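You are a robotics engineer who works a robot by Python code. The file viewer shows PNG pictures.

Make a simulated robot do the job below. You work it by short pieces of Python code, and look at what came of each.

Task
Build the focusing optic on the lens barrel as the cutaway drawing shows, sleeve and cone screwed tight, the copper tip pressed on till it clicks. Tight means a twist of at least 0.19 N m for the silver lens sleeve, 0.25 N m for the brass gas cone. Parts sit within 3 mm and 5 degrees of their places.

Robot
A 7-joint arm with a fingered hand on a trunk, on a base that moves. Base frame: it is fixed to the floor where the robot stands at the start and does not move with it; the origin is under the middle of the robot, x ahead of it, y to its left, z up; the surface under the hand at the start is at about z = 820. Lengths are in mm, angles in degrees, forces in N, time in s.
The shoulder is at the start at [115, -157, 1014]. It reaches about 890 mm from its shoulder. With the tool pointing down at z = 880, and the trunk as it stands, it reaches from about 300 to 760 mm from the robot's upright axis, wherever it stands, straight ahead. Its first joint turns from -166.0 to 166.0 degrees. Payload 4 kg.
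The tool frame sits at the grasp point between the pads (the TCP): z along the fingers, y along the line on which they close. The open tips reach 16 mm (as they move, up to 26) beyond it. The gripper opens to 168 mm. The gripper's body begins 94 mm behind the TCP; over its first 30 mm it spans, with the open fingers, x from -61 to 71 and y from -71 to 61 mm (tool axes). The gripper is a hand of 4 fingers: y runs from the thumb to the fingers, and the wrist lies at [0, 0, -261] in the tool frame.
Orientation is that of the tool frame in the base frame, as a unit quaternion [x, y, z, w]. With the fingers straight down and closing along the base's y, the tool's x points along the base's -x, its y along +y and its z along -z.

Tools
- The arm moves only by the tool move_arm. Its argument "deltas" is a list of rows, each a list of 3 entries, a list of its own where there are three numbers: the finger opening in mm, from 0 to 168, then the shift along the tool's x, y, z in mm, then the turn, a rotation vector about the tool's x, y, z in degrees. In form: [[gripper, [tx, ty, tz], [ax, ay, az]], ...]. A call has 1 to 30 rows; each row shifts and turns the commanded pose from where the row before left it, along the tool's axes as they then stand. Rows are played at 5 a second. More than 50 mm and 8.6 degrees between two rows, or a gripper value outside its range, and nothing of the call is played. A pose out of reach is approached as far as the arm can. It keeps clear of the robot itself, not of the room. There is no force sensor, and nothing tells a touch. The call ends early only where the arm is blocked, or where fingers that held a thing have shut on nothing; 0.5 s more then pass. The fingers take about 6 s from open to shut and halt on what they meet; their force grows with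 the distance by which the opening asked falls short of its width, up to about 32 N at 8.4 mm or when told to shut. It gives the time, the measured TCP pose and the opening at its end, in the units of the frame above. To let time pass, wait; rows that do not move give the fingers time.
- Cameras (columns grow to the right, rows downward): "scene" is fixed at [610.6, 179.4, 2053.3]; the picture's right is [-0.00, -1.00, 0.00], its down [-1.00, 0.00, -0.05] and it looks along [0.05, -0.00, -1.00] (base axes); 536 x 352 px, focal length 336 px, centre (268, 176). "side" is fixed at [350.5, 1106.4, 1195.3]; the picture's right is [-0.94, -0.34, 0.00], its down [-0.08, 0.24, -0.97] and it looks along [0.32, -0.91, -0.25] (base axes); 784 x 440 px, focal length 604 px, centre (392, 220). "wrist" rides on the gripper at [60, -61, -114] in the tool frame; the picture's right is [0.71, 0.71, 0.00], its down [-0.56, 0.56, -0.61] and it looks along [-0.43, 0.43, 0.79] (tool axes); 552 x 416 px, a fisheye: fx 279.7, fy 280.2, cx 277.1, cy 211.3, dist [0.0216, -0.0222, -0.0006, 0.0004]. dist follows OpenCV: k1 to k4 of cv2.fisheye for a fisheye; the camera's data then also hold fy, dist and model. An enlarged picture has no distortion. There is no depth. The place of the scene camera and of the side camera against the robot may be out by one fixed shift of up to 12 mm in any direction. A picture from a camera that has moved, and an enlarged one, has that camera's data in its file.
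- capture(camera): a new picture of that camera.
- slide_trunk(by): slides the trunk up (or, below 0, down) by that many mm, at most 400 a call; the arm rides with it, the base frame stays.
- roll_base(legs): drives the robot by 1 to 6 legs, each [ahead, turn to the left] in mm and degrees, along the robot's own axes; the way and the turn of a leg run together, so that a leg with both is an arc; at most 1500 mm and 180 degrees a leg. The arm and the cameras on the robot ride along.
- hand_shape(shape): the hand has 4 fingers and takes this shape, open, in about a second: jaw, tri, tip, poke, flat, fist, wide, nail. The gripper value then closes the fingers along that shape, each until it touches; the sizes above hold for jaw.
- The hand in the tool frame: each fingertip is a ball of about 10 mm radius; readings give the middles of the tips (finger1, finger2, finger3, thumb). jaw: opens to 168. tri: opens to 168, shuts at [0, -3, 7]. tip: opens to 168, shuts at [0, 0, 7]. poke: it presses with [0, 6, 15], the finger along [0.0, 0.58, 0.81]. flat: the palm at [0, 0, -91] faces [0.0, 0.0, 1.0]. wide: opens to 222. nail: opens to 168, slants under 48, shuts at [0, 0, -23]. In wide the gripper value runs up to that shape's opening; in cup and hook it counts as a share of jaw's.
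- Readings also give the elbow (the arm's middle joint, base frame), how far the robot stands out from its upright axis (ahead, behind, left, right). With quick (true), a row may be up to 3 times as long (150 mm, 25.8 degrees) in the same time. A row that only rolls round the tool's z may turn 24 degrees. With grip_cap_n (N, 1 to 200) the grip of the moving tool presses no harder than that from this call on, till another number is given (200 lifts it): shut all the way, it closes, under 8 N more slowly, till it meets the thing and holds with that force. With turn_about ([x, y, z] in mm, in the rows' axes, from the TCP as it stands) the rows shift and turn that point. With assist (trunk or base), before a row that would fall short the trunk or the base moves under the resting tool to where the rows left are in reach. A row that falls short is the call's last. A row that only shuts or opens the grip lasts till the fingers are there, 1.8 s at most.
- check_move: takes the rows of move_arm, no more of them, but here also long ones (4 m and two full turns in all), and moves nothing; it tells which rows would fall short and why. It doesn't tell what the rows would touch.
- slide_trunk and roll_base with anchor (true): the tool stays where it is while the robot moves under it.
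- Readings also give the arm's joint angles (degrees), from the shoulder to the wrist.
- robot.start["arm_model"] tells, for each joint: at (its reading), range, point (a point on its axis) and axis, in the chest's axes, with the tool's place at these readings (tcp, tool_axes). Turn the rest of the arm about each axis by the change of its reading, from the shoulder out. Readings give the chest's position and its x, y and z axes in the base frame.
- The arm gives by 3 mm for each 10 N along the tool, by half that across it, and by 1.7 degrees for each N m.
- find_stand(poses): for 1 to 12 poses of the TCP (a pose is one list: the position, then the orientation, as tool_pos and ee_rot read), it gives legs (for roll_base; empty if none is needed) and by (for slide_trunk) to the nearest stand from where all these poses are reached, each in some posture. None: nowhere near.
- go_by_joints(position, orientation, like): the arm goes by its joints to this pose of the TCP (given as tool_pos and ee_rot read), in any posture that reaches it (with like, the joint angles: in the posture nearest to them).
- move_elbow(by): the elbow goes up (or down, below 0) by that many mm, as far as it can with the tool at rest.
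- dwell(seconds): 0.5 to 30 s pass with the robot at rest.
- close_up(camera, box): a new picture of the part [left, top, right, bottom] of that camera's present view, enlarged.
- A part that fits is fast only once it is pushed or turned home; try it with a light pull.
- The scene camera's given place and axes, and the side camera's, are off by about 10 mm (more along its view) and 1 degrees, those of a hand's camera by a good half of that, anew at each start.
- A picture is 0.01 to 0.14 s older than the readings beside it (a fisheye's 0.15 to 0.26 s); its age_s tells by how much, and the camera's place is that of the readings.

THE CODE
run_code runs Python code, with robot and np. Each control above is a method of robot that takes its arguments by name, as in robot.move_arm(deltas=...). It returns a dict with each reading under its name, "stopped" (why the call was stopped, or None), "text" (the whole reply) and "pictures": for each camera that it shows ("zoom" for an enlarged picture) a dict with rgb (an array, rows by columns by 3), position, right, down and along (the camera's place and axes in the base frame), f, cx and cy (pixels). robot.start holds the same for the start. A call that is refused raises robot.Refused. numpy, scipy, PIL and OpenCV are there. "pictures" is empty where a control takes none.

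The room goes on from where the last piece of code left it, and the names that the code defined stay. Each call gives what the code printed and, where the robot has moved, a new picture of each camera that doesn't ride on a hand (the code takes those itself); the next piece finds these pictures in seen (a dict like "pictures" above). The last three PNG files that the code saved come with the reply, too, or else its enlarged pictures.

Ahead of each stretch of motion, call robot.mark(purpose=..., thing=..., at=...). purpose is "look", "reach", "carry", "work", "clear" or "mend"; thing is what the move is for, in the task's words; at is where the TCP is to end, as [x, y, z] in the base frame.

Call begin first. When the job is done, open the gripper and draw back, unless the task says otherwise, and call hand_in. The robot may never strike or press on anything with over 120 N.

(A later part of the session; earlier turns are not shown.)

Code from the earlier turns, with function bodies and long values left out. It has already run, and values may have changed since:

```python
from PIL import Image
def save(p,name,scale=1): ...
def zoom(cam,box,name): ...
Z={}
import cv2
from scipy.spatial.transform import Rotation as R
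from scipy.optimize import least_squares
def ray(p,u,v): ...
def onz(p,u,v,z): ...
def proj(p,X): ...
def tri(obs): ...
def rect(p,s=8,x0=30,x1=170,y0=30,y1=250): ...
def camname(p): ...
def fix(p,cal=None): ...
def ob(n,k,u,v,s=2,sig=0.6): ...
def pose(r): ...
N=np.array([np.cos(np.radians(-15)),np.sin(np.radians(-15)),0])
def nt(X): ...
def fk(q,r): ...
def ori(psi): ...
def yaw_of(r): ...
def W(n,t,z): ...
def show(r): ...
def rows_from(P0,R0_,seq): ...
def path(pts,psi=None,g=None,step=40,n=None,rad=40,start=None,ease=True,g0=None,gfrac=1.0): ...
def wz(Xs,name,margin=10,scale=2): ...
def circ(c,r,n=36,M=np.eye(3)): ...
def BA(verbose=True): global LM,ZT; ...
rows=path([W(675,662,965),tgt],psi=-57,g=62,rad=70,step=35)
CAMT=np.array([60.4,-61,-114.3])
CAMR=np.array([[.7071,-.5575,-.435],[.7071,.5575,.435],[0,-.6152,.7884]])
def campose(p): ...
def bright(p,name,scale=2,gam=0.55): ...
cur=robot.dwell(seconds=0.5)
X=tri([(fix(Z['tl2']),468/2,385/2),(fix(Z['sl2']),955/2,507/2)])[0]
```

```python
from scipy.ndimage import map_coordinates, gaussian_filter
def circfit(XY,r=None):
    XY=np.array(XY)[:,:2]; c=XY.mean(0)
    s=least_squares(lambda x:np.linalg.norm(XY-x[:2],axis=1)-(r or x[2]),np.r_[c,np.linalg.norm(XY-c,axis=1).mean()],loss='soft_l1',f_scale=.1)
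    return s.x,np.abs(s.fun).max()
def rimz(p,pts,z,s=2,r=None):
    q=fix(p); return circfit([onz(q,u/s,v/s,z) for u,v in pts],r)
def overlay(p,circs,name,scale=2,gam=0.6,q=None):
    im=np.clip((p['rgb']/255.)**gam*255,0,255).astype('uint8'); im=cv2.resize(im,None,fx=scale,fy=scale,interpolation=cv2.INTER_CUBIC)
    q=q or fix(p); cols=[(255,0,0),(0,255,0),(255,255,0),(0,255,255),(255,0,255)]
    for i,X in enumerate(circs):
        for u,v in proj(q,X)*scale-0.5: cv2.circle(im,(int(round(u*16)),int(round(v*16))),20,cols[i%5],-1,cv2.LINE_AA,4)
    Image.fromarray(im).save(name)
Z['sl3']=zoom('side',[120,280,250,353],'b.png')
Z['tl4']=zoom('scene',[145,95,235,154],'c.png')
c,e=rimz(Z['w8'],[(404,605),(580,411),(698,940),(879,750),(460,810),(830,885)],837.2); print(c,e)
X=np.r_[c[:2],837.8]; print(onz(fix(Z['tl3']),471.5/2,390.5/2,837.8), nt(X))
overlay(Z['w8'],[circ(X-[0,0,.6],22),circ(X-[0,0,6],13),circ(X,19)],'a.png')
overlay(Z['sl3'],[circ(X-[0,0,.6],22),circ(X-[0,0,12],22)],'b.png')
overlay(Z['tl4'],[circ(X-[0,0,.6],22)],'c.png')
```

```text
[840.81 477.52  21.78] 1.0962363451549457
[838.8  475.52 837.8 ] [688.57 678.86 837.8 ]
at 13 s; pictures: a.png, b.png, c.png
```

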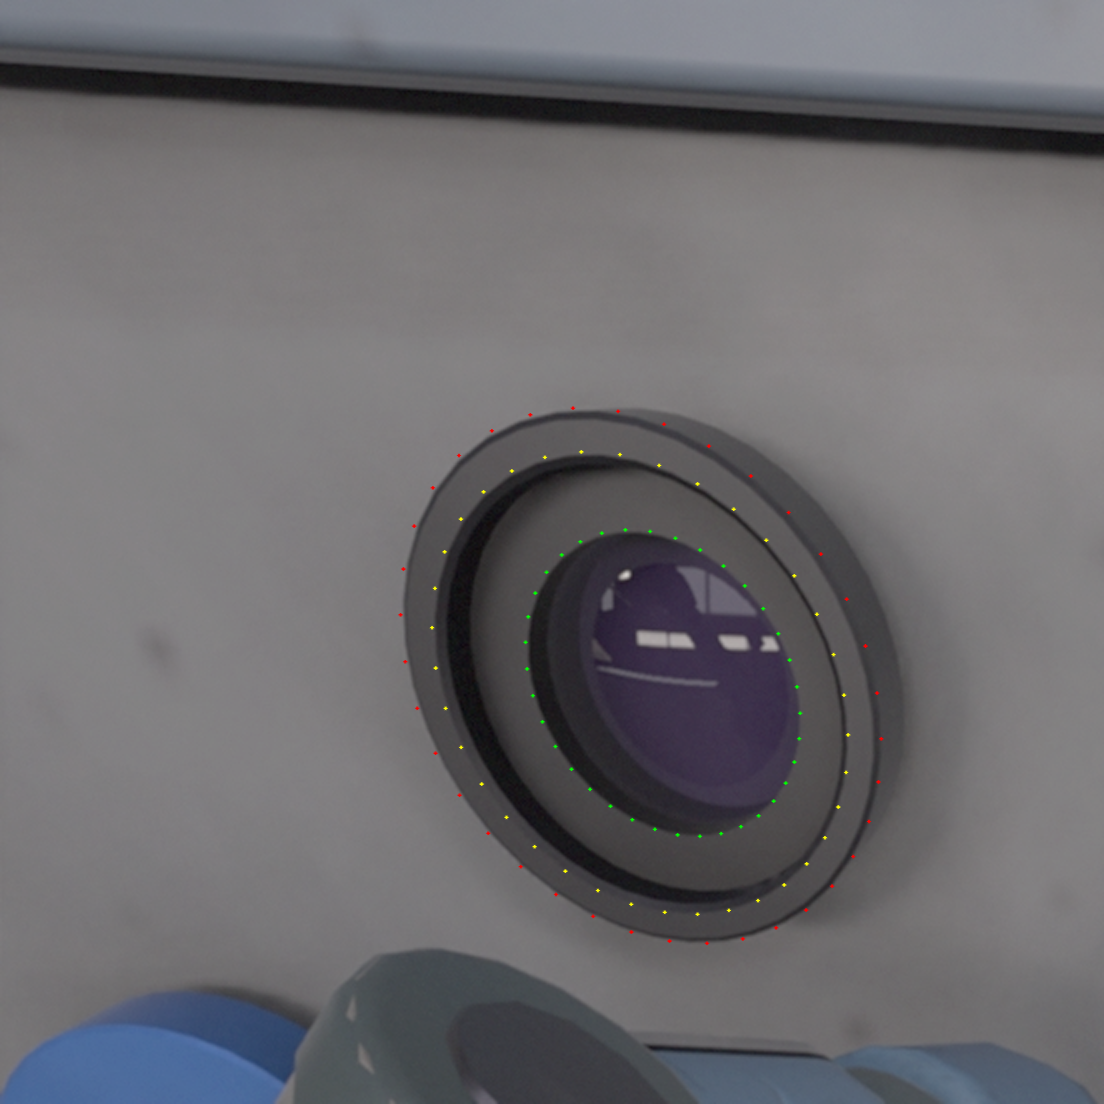

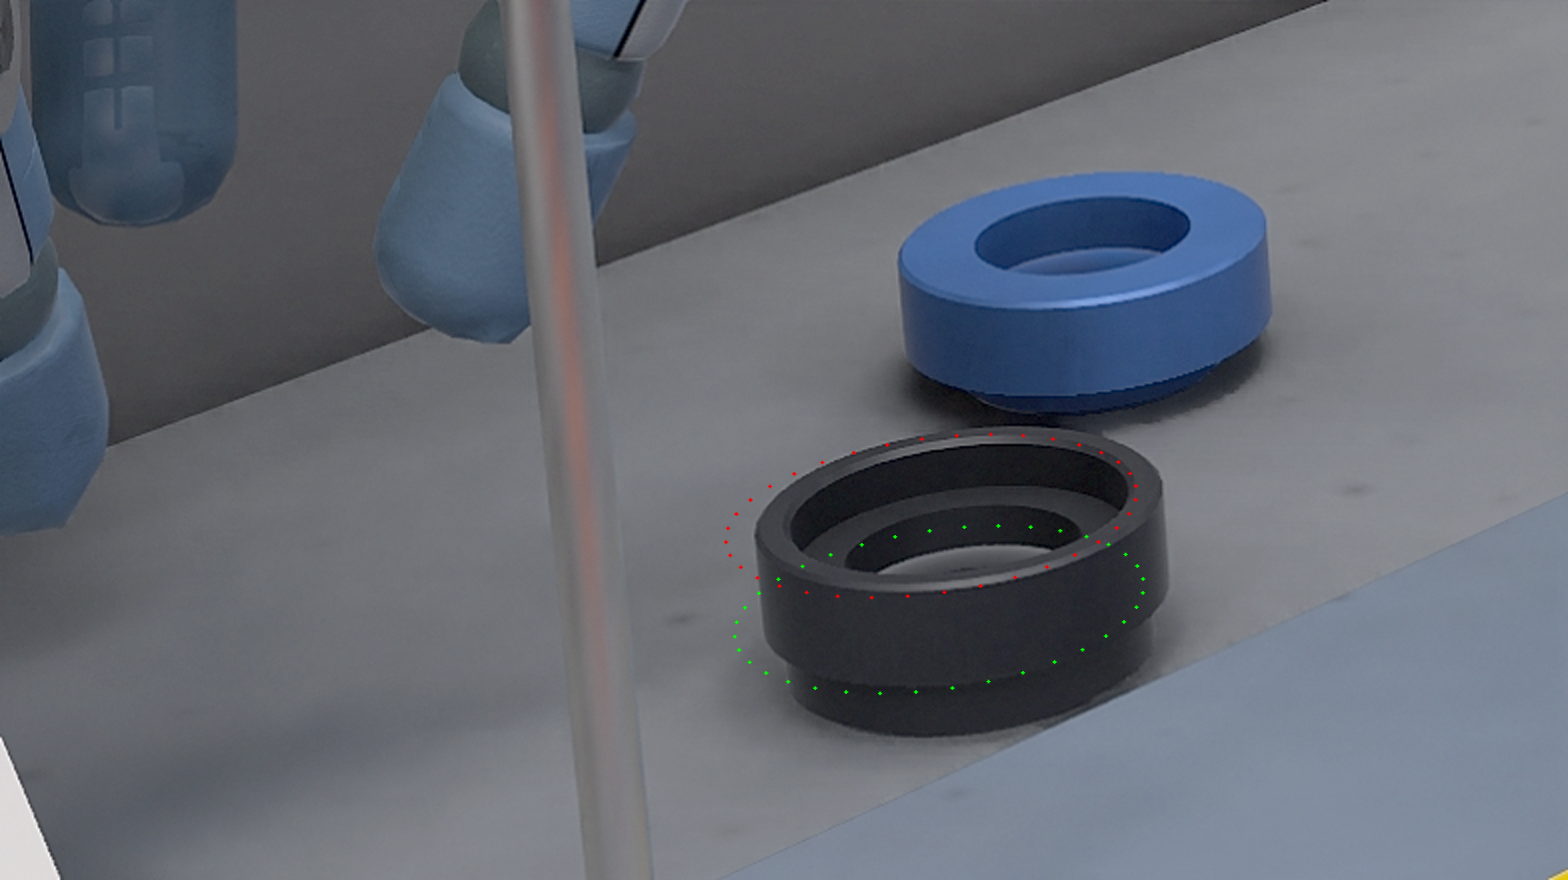

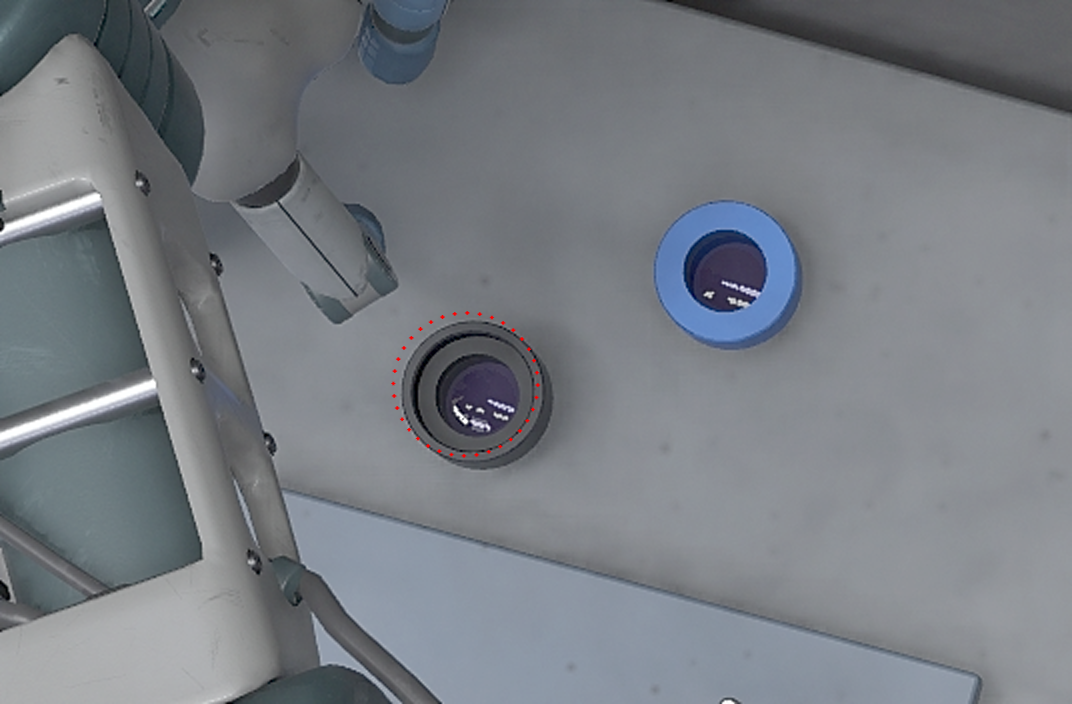

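```python
def here():
    P,M=campose(robot.capture(camera='wrist')['pictures']['wrist']); Rr=R.from_matrix(M)
    psi=yaw_of({'ee_rot':Rr.as_quat()}); q=cur['joint angles']
    est=cur['robot x, y, heading'][2]-q[0]-q[1]-q[6]-90
    return P,Rr,psi+360*round((est-psi)/360)
def go(pts,psi=None,g=None,cap=None,extra=[],**k):
    global cur
    rows=path(pts,psi=psi,g=g,start=here(),**k)+extra
    cur=robot.move_arm(deltas=rows,**({'grip_cap_n':cap} if cap else {})); show(cur)
    h=here(); print('  cam pose',h[0],'yaw %.2f'%h[2],'tilt',np.degrees(h[1].as_matrix()[:2,2]),'rows',len(rows)); return h
XB=np.array([840.6,477.3,837.8])
robot.mark(purpose='reach',thing='black lens cell',at=[840.6,477.3,841])
h=go([[*XB[:2],872],[*XB[:2],841]],psi=-60,g=57,step=20,rad=14)
Z['w9']=wz(np.vstack([circ(XB,36),circ(XB-[0,0,20],30)]),None)
overlay(Z['w9'],[circ(XB-[0,0,.6],21.8),circ(XB-[0,0,6],12.9),h[0]+h[1].apply(cur['fingertips'])],'a.png')
Z['sl4']=zoom('side',[135,285,265,358],'b.png');bright(Z['sl4'],'b.png')
```

```text
t 15.1 pos [843.6 475.6 841. ] nt [691.76 677.73] yaw -59.59 tilt [-0.2   0.11] w 57.1 stopped None
  q [73.4, -18.8, 42.0, 89.8, -0.3, 48.4, -10.5] tips [[38.0, 0.4, 7.2], [-0.1, 38.0, 7.3], [-37.5, 0.2, 6.5], [0.4, -37.9, 7.1]] base [248.7, 270.1, 74.3] chest [249.6, 268.4, 1095.5]
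  cam pose [842.21 476.8  841.9 ] yaw -59.59 tilt [-0.28  0.26] rows 8
at 15 s; pictures: scene, side, a.png, b.png
```

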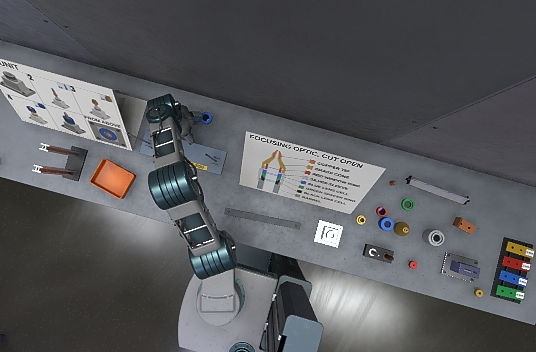

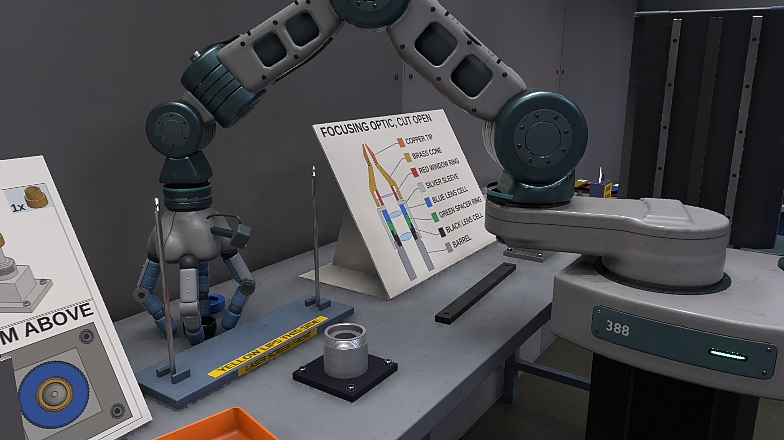

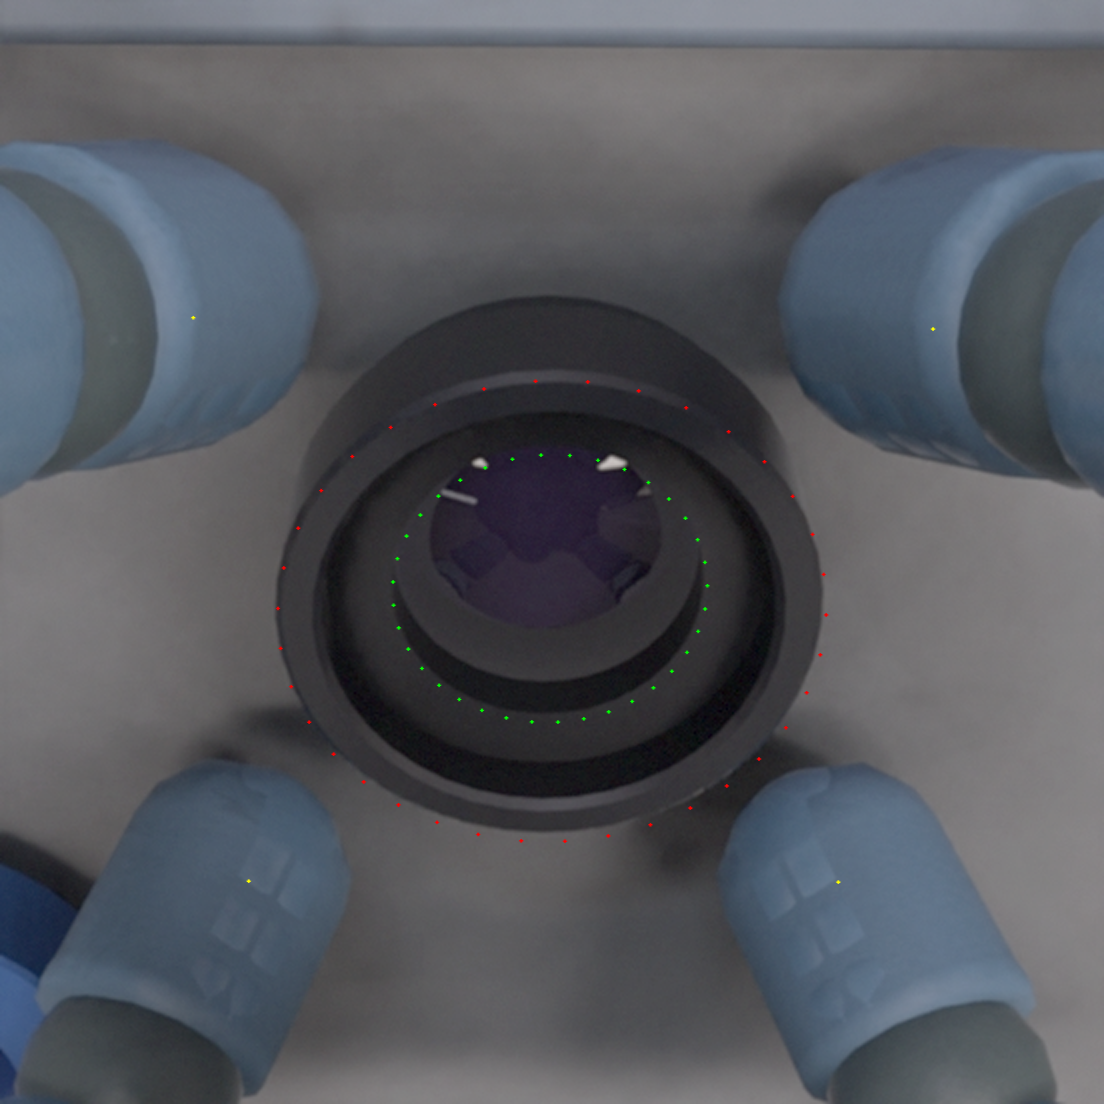

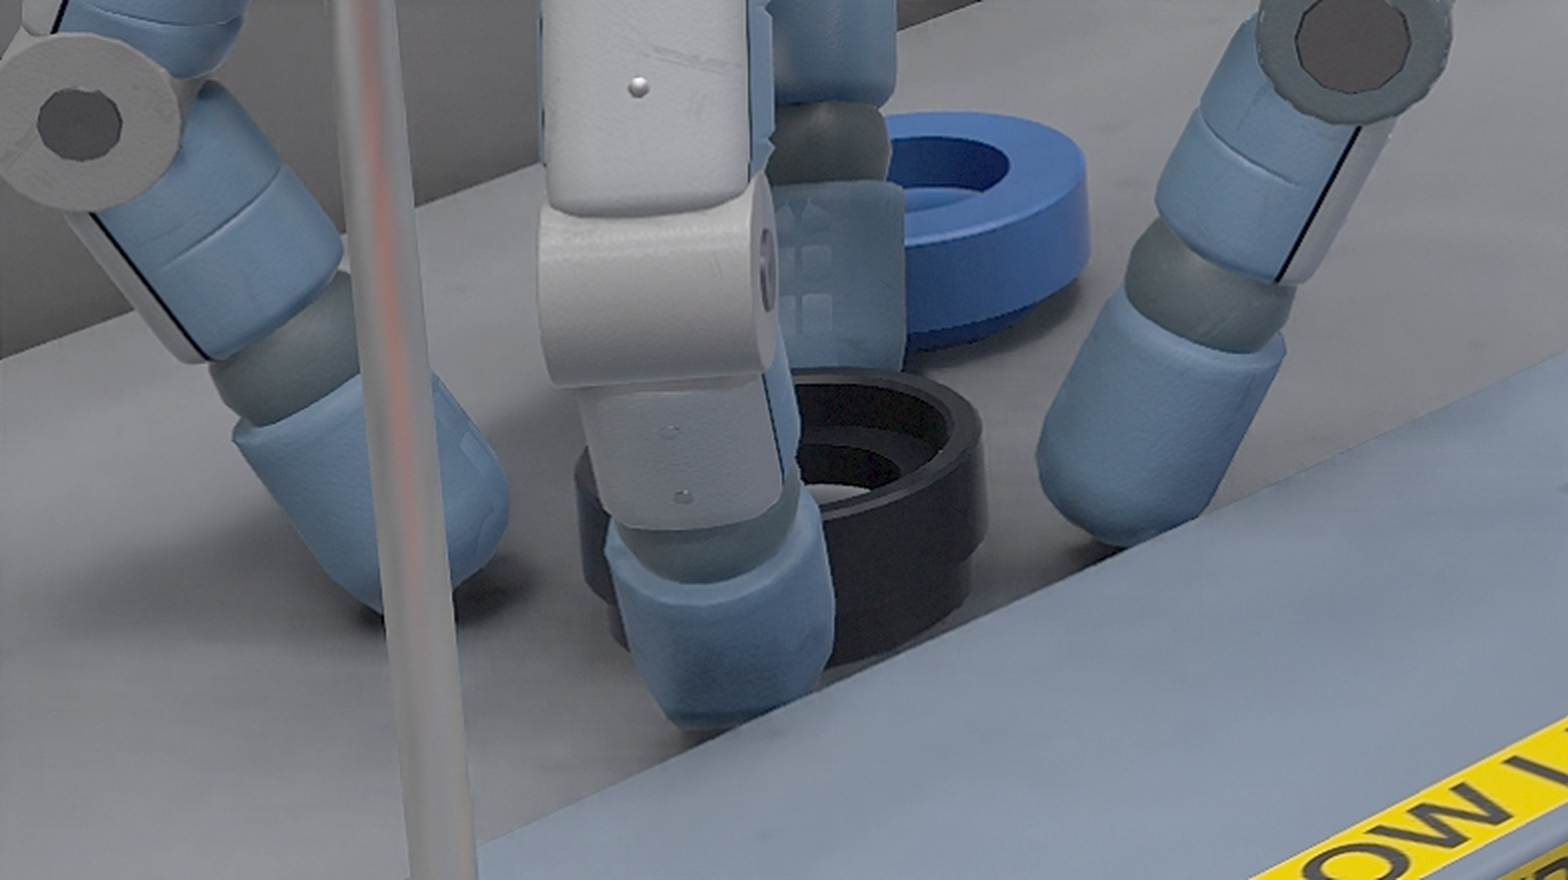

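```python
def rel(rowsW,cap=None,quiet=False):
    """rows of [grip, world shift, roll about tool z]"""
    global cur
    P,Rr,psi=here(); seq=[];Pn=P.copy();Rn=Rr
    for row in rowsW:
        Pn=Pn+np.array(row[1],float)
        if len(row)>2: Rn=Rn*R.from_euler('z',row[2],degrees=True)
        seq.append((row[0],Pn,Rn))
    cur=robot.move_arm(deltas=rows_from(P,Rr,seq),**({'grip_cap_n':cap} if cap else {}))
    if not quiet: show(cur)
    h=here(); print('  cam pose',h[0],'yaw %.2f'%h[2],'tilt',np.degrees(h[1].as_matrix()[:2,2])); return h
h=rel([[54,-1.6*N+[0,0,-.6]],[34,[0,0,0]],[34,[0,0,0]]],cap=14)
Z['w10']=wz(np.vstack([circ(XB,36),circ(XB-[0,0,20],30)]),None); bright(Z['w10'],'a.png')
Z['sl5']=zoom('side',[135,285,265,358],'b.png');bright(Z['sl5'],'b.png')
```

```text
t 16.2 pos [841.  478.3 841. ] nt [688.55 679.67] yaw -59.84 tilt [-0.2   0.11] w 48.4 stopped None
  q [73.3, -18.8, 41.7, 90.5, -0.3, 47.9, -9.9] tips [[28.5, 0.2, 4.5], [0.4, 27.5, 5.5], [-29.5, 0.1, 4.5], [0.3, -30.1, 4.3]] base [248.7, 270.1, 74.3] chest [249.5, 268.3, 1095.5]
  cam pose [842.18 478.5  839.14] yaw -60.06 tilt [-0.22  0.15]
at 16 s; pictures: scene, side, a.png, b.png
```

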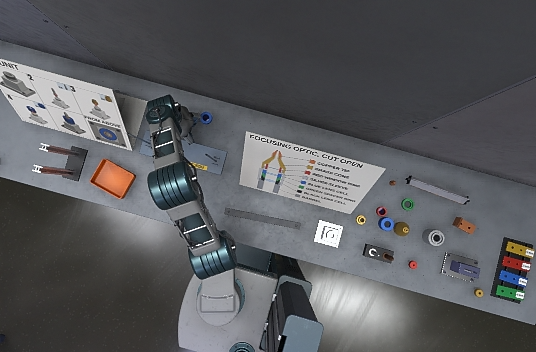

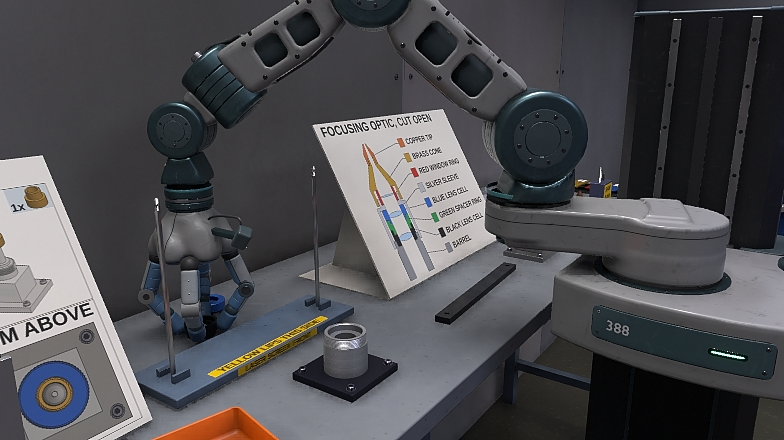

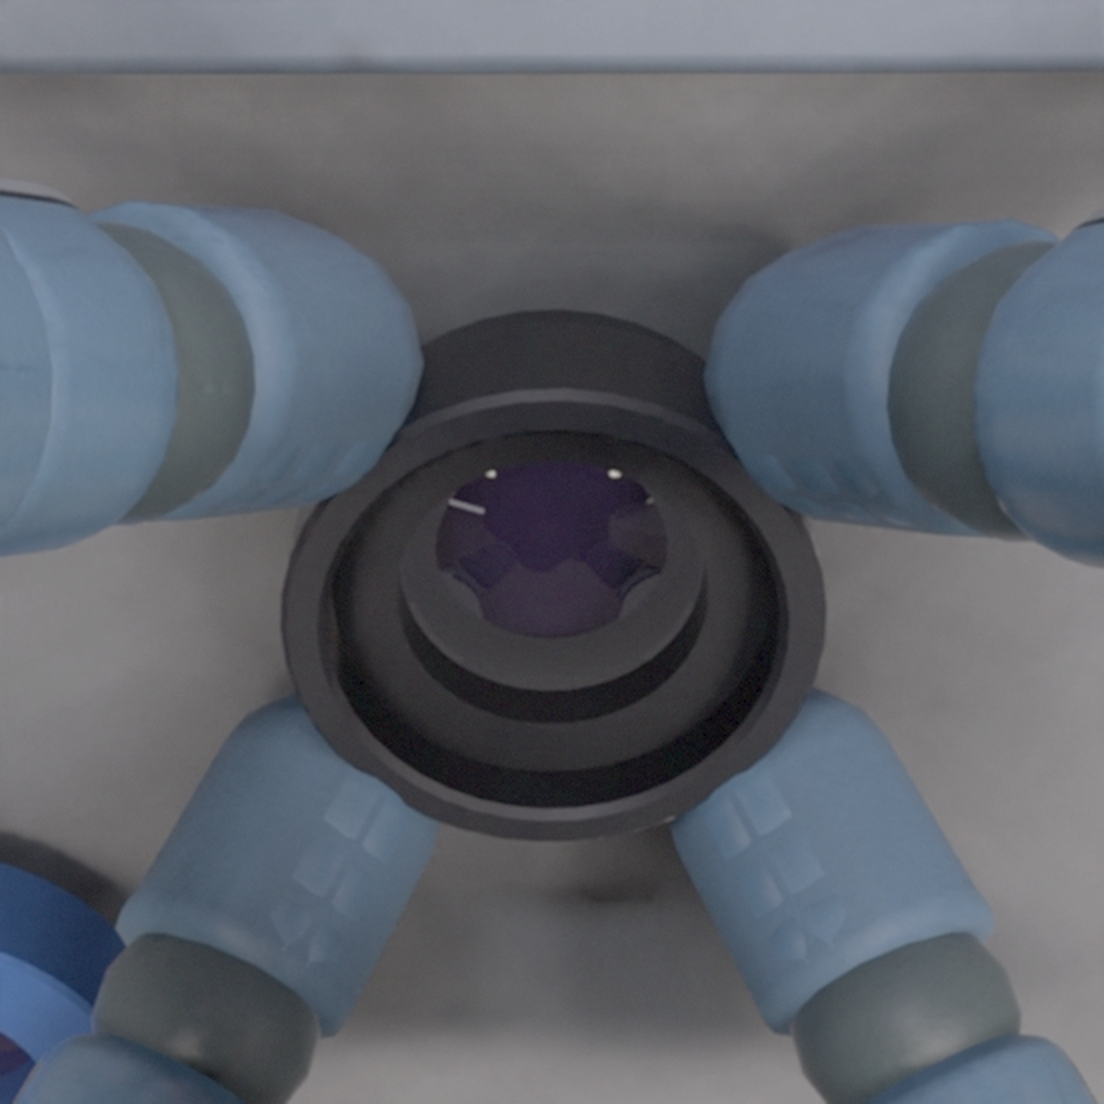

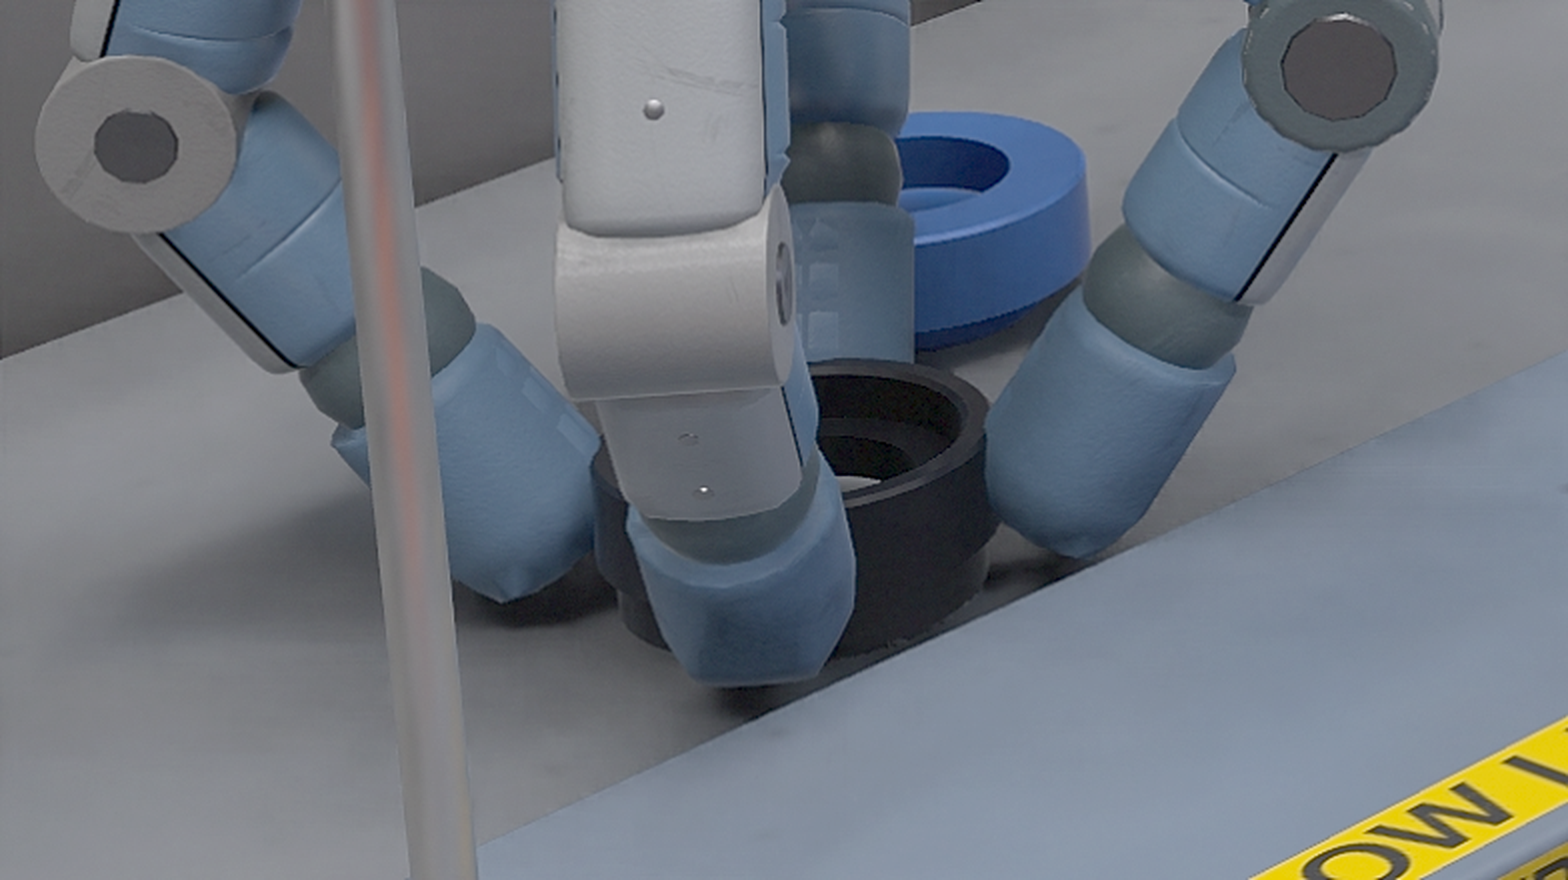

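```python
def meas():
    Pc,Mc=campose(robot.capture(camera='wrist')['pictures']['wrist']); P,M=pose(cur)
    return (P+Pc)/2,R.from_matrix([M,Mc]).mean()
CMD=[np.array([841.3,477.8,840.6]),meas()[1]]
def here():
    P,Rr=CMD; psi=yaw_of({'ee_rot':Rr.as_quat()}); q=cur['joint angles']
    est=cur['robot x, y, heading'][2]-q[0]-q[1]-q[6]-90
    return P.copy(),Rr,psi+360*round((est-psi)/360)
def play(rows,cap=None,blend=0.3,quiet=False,**k):
    global cur
    if cap: k['grip_cap_n']=cap
    cur=robot.move_arm(deltas=rows,**k)
    P,Rr=CMD
    for g,t,a in rows: P=P+Rr.apply(t); Rr=Rr*R.from_rotvec(np.radians(a))
    Pm,Rm=meas(); dR=(Rm*Rr.inv()).as_rotvec()
    if not quiet: show(cur)
    print('  cmd',P,'meas-cmd',Pm-P,np.degrees(dR),'rows',len(rows))
    if cur['stopped']: print(cur['text'])
    CMD[:]=[P+blend*(Pm-P),R.from_rotvec(blend*dR)*Rr]
    return here()
def go(pts,psi=None,g=None,cap=None,extra=[],blend=0.5,**k):
    return play(path(pts,psi=psi,g=g,start=here(),**k)+extra,cap,blend)
def rel(rowsW,cap=None,blend=0,quiet=False,**k):
    P,Rr,psi=here(); seq=[];Pn=P.copy();Rn=Rr
    for row in rowsW:
        Pn=Pn+np.array(row[1],float)
        if len(row)>2: Rn=Rn*R.from_euler('z',row[2],degrees=True)
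        if len(row)>3: Rn=R.from_rotvec(np.radians(row[3]))*Rn
        seq.append((row[0],Pn,Rn))
    return play(rows_from(P,Rr,seq),cap,blend,quiet,**k)
B=LM['barrel'].copy()
robot.mark(purpose='carry',thing='black lens cell',at=[B[0],B[1],890])
P=CMD[0]
h=go([[P[0],P[1],900],[*(B[:2]+60*N[:2]),925],[B[0],B[1],925],[B[0],B[1],908]],psi=-63,g=34,step=30,rad=35)
Z['w11']=wz(np.vstack([circ(h[0],30),circ(B-[0,0,42],56)]),None,margin=4); bright(Z['w11'],'a.png')
Z['sb1']=zoom('side',[280,285,410,358],'b.png');bright(Z['sb1'],'b.png')
```

```text
t 19.1 pos [608.8 510.  907.5] nt [456.06 650.19] yaw -62.67 tilt [0.37 0.17] w 48.4 stopped None
  q [65.9, -33.3, -3.3, 141.6, 0.2, 41.3, 14.3] tips [[28.5, 0.2, 4.5], [0.4, 27.5, 5.5], [-29.5, 0.1, 4.5], [0.3, -30.1, 4.3]] base [248.7, 270.1, 74.3] chest [249.3, 268.3, 1095.1]
  cmd [608.3  508.36 908.  ] meas-cmd [ 0.17  0.87 -0.15] [ 0.21 -0.33  0.37] rows 12
at 19 s; pictures: scene, side, a.png, b.png
```

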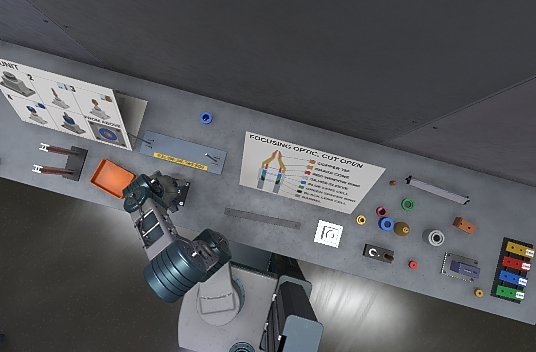

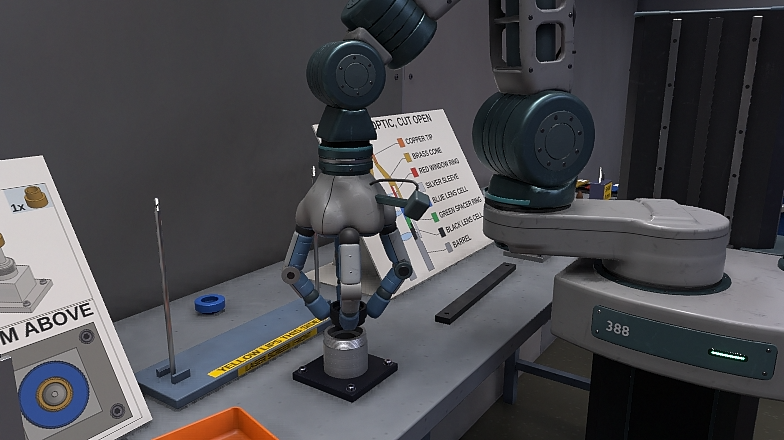

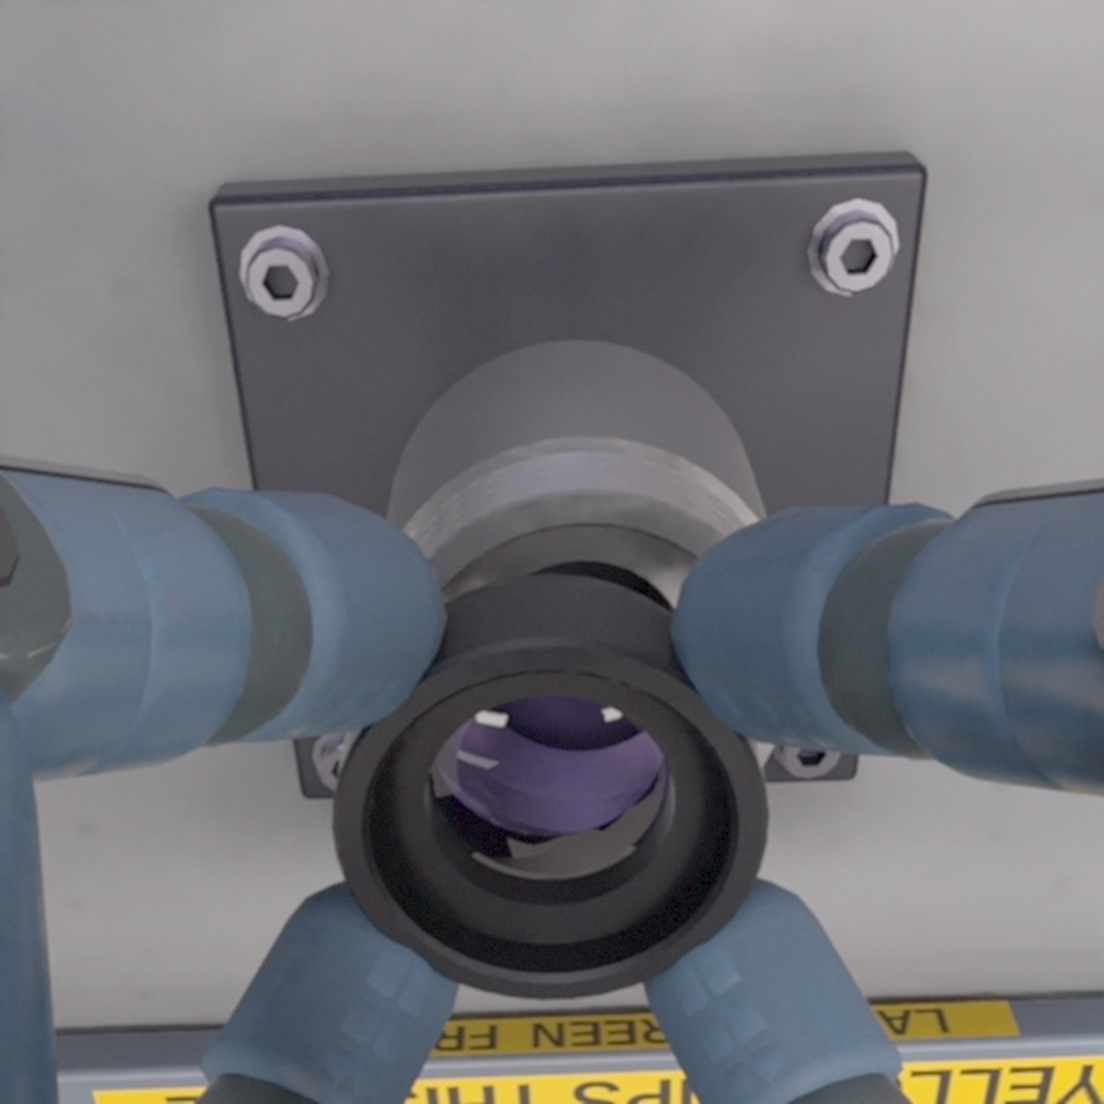

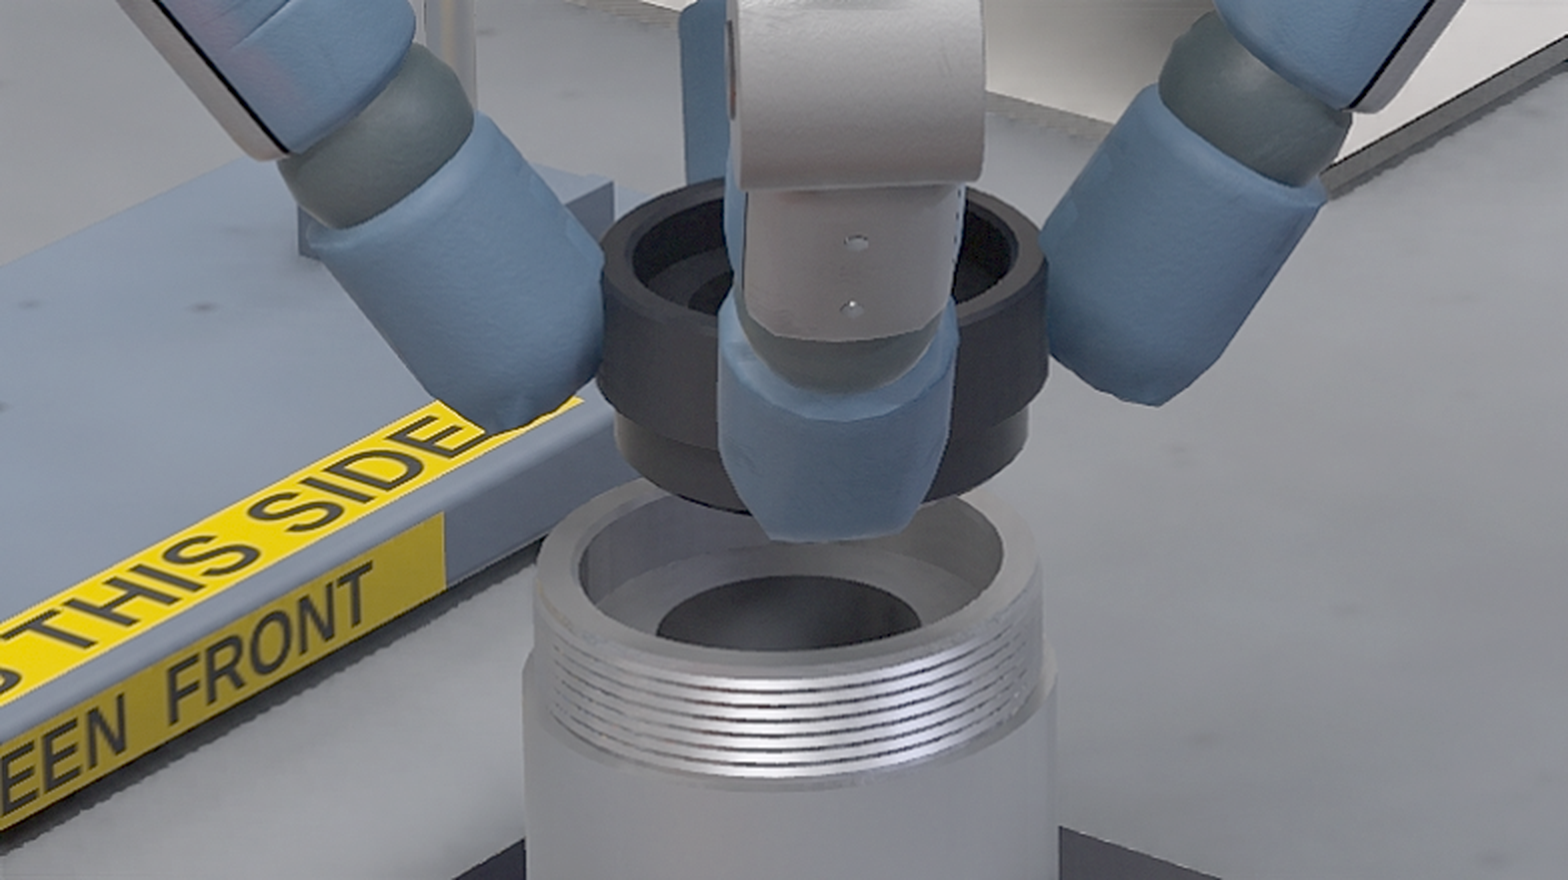

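```python
PROF=dict(
 barrel=[(12.9,-47),(25.6,-47),(25.6,-12),(24,-12),(24,-.8),(23.2,0),(20,0),(20,-8),(12.9,-8)],
 black=[(12.9,0),(18.5,0),(19.4,1),(19.4,7.5),(21.8,7.5),(21.8,18.8),(21.1,19.5),(18.8,19.5),(18.1,18.8),(18.1,13.5),(12.9,13.5)],
 green=[(12.9,0),(16.6,0),(17.5,1),(17.5,5.5),(21.8,5.5),(21.8,16.8),(21.1,17.5),(16.9,17.5),(16.2,16.8),(16.2,11.5),(12.9,11.5)],
 blue=[(12.9,0),(14.7,0),(15.6,1),(15.6,5.5),(21.8,5.5),(21.8,16.8),(21.1,17.5),(12.9,17.5)],
 sleeve=[(25.5,0),(28.6,0),(28.6,47),(27.6,48),(20.8,48),(20.8,58),(17.3,58),(17.3,50),(12.9,50),(12.9,44),(24.8,44),(24.8,1)],
 red=[(12.9,0),(16,0),(16.8,1),(16.8,17.2),(16,18),(12.9,18)],
 cone=[(22,0),(25.4,0),(25.4,21),(9.5,48),(6,48),(6,55),(5,56),(3.4,56),(3.4,46),(12.9,22),(12.9,18),(21.4,18)],
 tip=[(7,0),(9.5,0),(9.5,13),(3,26),(1.3,26),(3.4,8.5),(6.3,8.5),(6.3,1)])
_RAS={}
def raster(n):
    key=(n,tuple(PROF[n]))
    if key not in _RAS:
        m=np.zeros((1300,400),'uint8'); cv2.fillPoly(m,[np.array([[r*10,(z+60)*10] for r,z in PROF[n]]).round().astype('int32')],1)
        _RAS[key]=cv2.erode(m,np.ones((3,3),'uint8'))
    return _RAS[key]
def tiltM(t): return R.from_rotvec(np.radians([-t[1],t[0],0])).as_matrix()   # top leans toward (t0,t1)
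def fingers(P,M,tips,rad=14):
    caps=[]
    for t in np.array(tips,float):
        u=np.r_[t[:2]/np.linalg.norm(t[:2]),0]; kn=u*(46+0.5*np.linalg.norm(t[:2]))+[0,0,-41]; b=u*48+[0,0,-90]
        caps+=[(P+M@t,P+M@kn,rad),(P+M@kn,P+M@b,rad+1)]
    return caps
def visible(X,o,solids,caps):
    d=o-X;Ld=np.linalg.norm(d,axis=1,keepdims=True);d=d/Ld; s=np.arange(0.5,110,0.4)
    Q=X[:,None]+s[None,:,None]*d[:,None]; ok=np.ones(len(X),bool)
    for n,P,M in solids:
        q=(Q-P)@M; r=(np.hypot(q[...,0],q[...,1])*10).round().astype(int); z=((q[...,2]+60)*10).round().astype(int)
        ok&=~raster(n)[np.clip(z,0,1299),np.clip(r,0,399)].any(1)
    for a,b,rad in caps:
        Q2=Q[:,::4];t=np.clip((Q2-a)@(b-a)/((b-a)@(b-a)),0,1); ok&=np.linalg.norm(Q2-a-t[...,None]*(b-a),axis=2).min(1)>rad
    return ok
def prep(p):
    if 'g' not in p: p['g']=gaussian_filter((p['rgb']/255.)**0.55*255,(0.7,0.7,0))
    return p['g']
def findedge(p,uv,nv,k):
    G=prep(p); s=np.arange(-k-1,k+1.01,0.25); tv=np.stack([-nv[:,1],nv[:,0]],1); acc=0
    for w in (-2,-1,0,1,2):
        c=uv[:,None]+s[None,:,None]*nv[:,None]+w*tv[:,None]-0.5
        acc=acc+np.stack([map_coordinates(G[...,i],[c[...,1],c[...,0]],order=1,mode='nearest') for i in range(3)],-1)/5
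    g=np.linalg.norm(acc[:,4:]-acc[:,:-4],axis=2); s=s[2:-2]
    pk=np.zeros_like(g); pk[:,1:-1]=g[:,1:-1]*((g[:,1:-1]>=g[:,:-2])&(g[:,1:-1]>=g[:,2:]))
    i=(pk*np.exp(-0.5*(s/k)**2)).argmax(1); st=pk[np.arange(len(uv)),i]
    return uv+s[i][:,None]*nv,st
def samples(n,P,M,o,feats,na=72):
    """points (part frame) and tangents of the circles and cylinder outlines"""
    a=np.linspace(0,2*np.pi,na,endpoint=False);X=[];Tn=[];I=[]
    for j,f in enumerate(feats):
        if len(f)==2: x=np.stack([f[0]*np.cos(a),f[0]*np.sin(a),f[1]+0*a],1);t=np.stack([-np.sin(a),np.cos(a),0*a],1)
        else:
            ol=(o-P)@M; b=np.arctan2(ol[1],ol[0]); e=np.arccos(f[0]/np.hypot(*ol[:2])); zs=np.arange(f[1]+.7,f[2]-.6,1.0)
            x=np.array([[f[0]*np.cos(b+sg*e),f[0]*np.sin(b+sg*e),z] for sg in(-1,1) for z in zs]);t=np.tile([0,0,1.],(len(x),1))
        X.append(x);Tn.append(t);I+=[j]*len(x)
    return np.vstack(X),np.vstack(Tn),np.array(I)
def collect(p,q,n,P,M,feats,solids,caps,k,thr=3):
    x,t,I=samples(n,P,M,q['position'],feats); X=P+x@M.T; uv=proj(q,X); H,Wd=p['rgb'].shape[:2]
    ok=visible(X,q['position'],solids,caps)&(uv[:,0]>4)&(uv[:,0]<Wd-4)&(uv[:,1]>4)&(uv[:,1]<H-4)
    x,t,I,X,uv=x[ok],t[ok],I[ok],X[ok],uv[ok]
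    if not len(x): return x,uv,uv,I
    tv=proj(q,X+.1*t@M.T)-uv; tv/=np.linalg.norm(tv,axis=1,keepdims=True); nv=np.stack([tv[:,1],-tv[:,0]],1)
    e,st=findedge(p,uv,nv,k); ok=st>thr
    return x[ok],e[ok],nv[ok],I[ok]
def draw(p,q,items,name,solids=(),caps=(),pts=None):
    Xs=[]
    for n,P,M,feats in items:
        x,t,I=samples(n,P,M,q['position'],feats); X=P+x@M.T; Xs.append(X[visible(X,q['position'],solids,caps)])
    overlay(p,Xs+([pts] if pts is not None else []),name,q=q)
FE=dict(barrel=[(20,0),(12.9,-8),(25.6,-47),(25.6,-47,-12)])
I3=np.eye(3); sc=np.array([LM[k] for k in('b1','b2','b3','b4')]); print(sc.mean(0),B)
for k,nm in(('sb','a.png'),('w5','b.png'),('tb','c.png')): draw(Z[k],fix(Z[k]),[('barrel',B,I3,FE['barrel']+[(25.6,-12),(23.6,0)])],nm,[('barrel',B,I3)],pts=sc)
```

```text
[608.21 508.47 832.75] [608.3  508.36 875.01]
at 19 s; pictures: a.png, b.png, c.png
```

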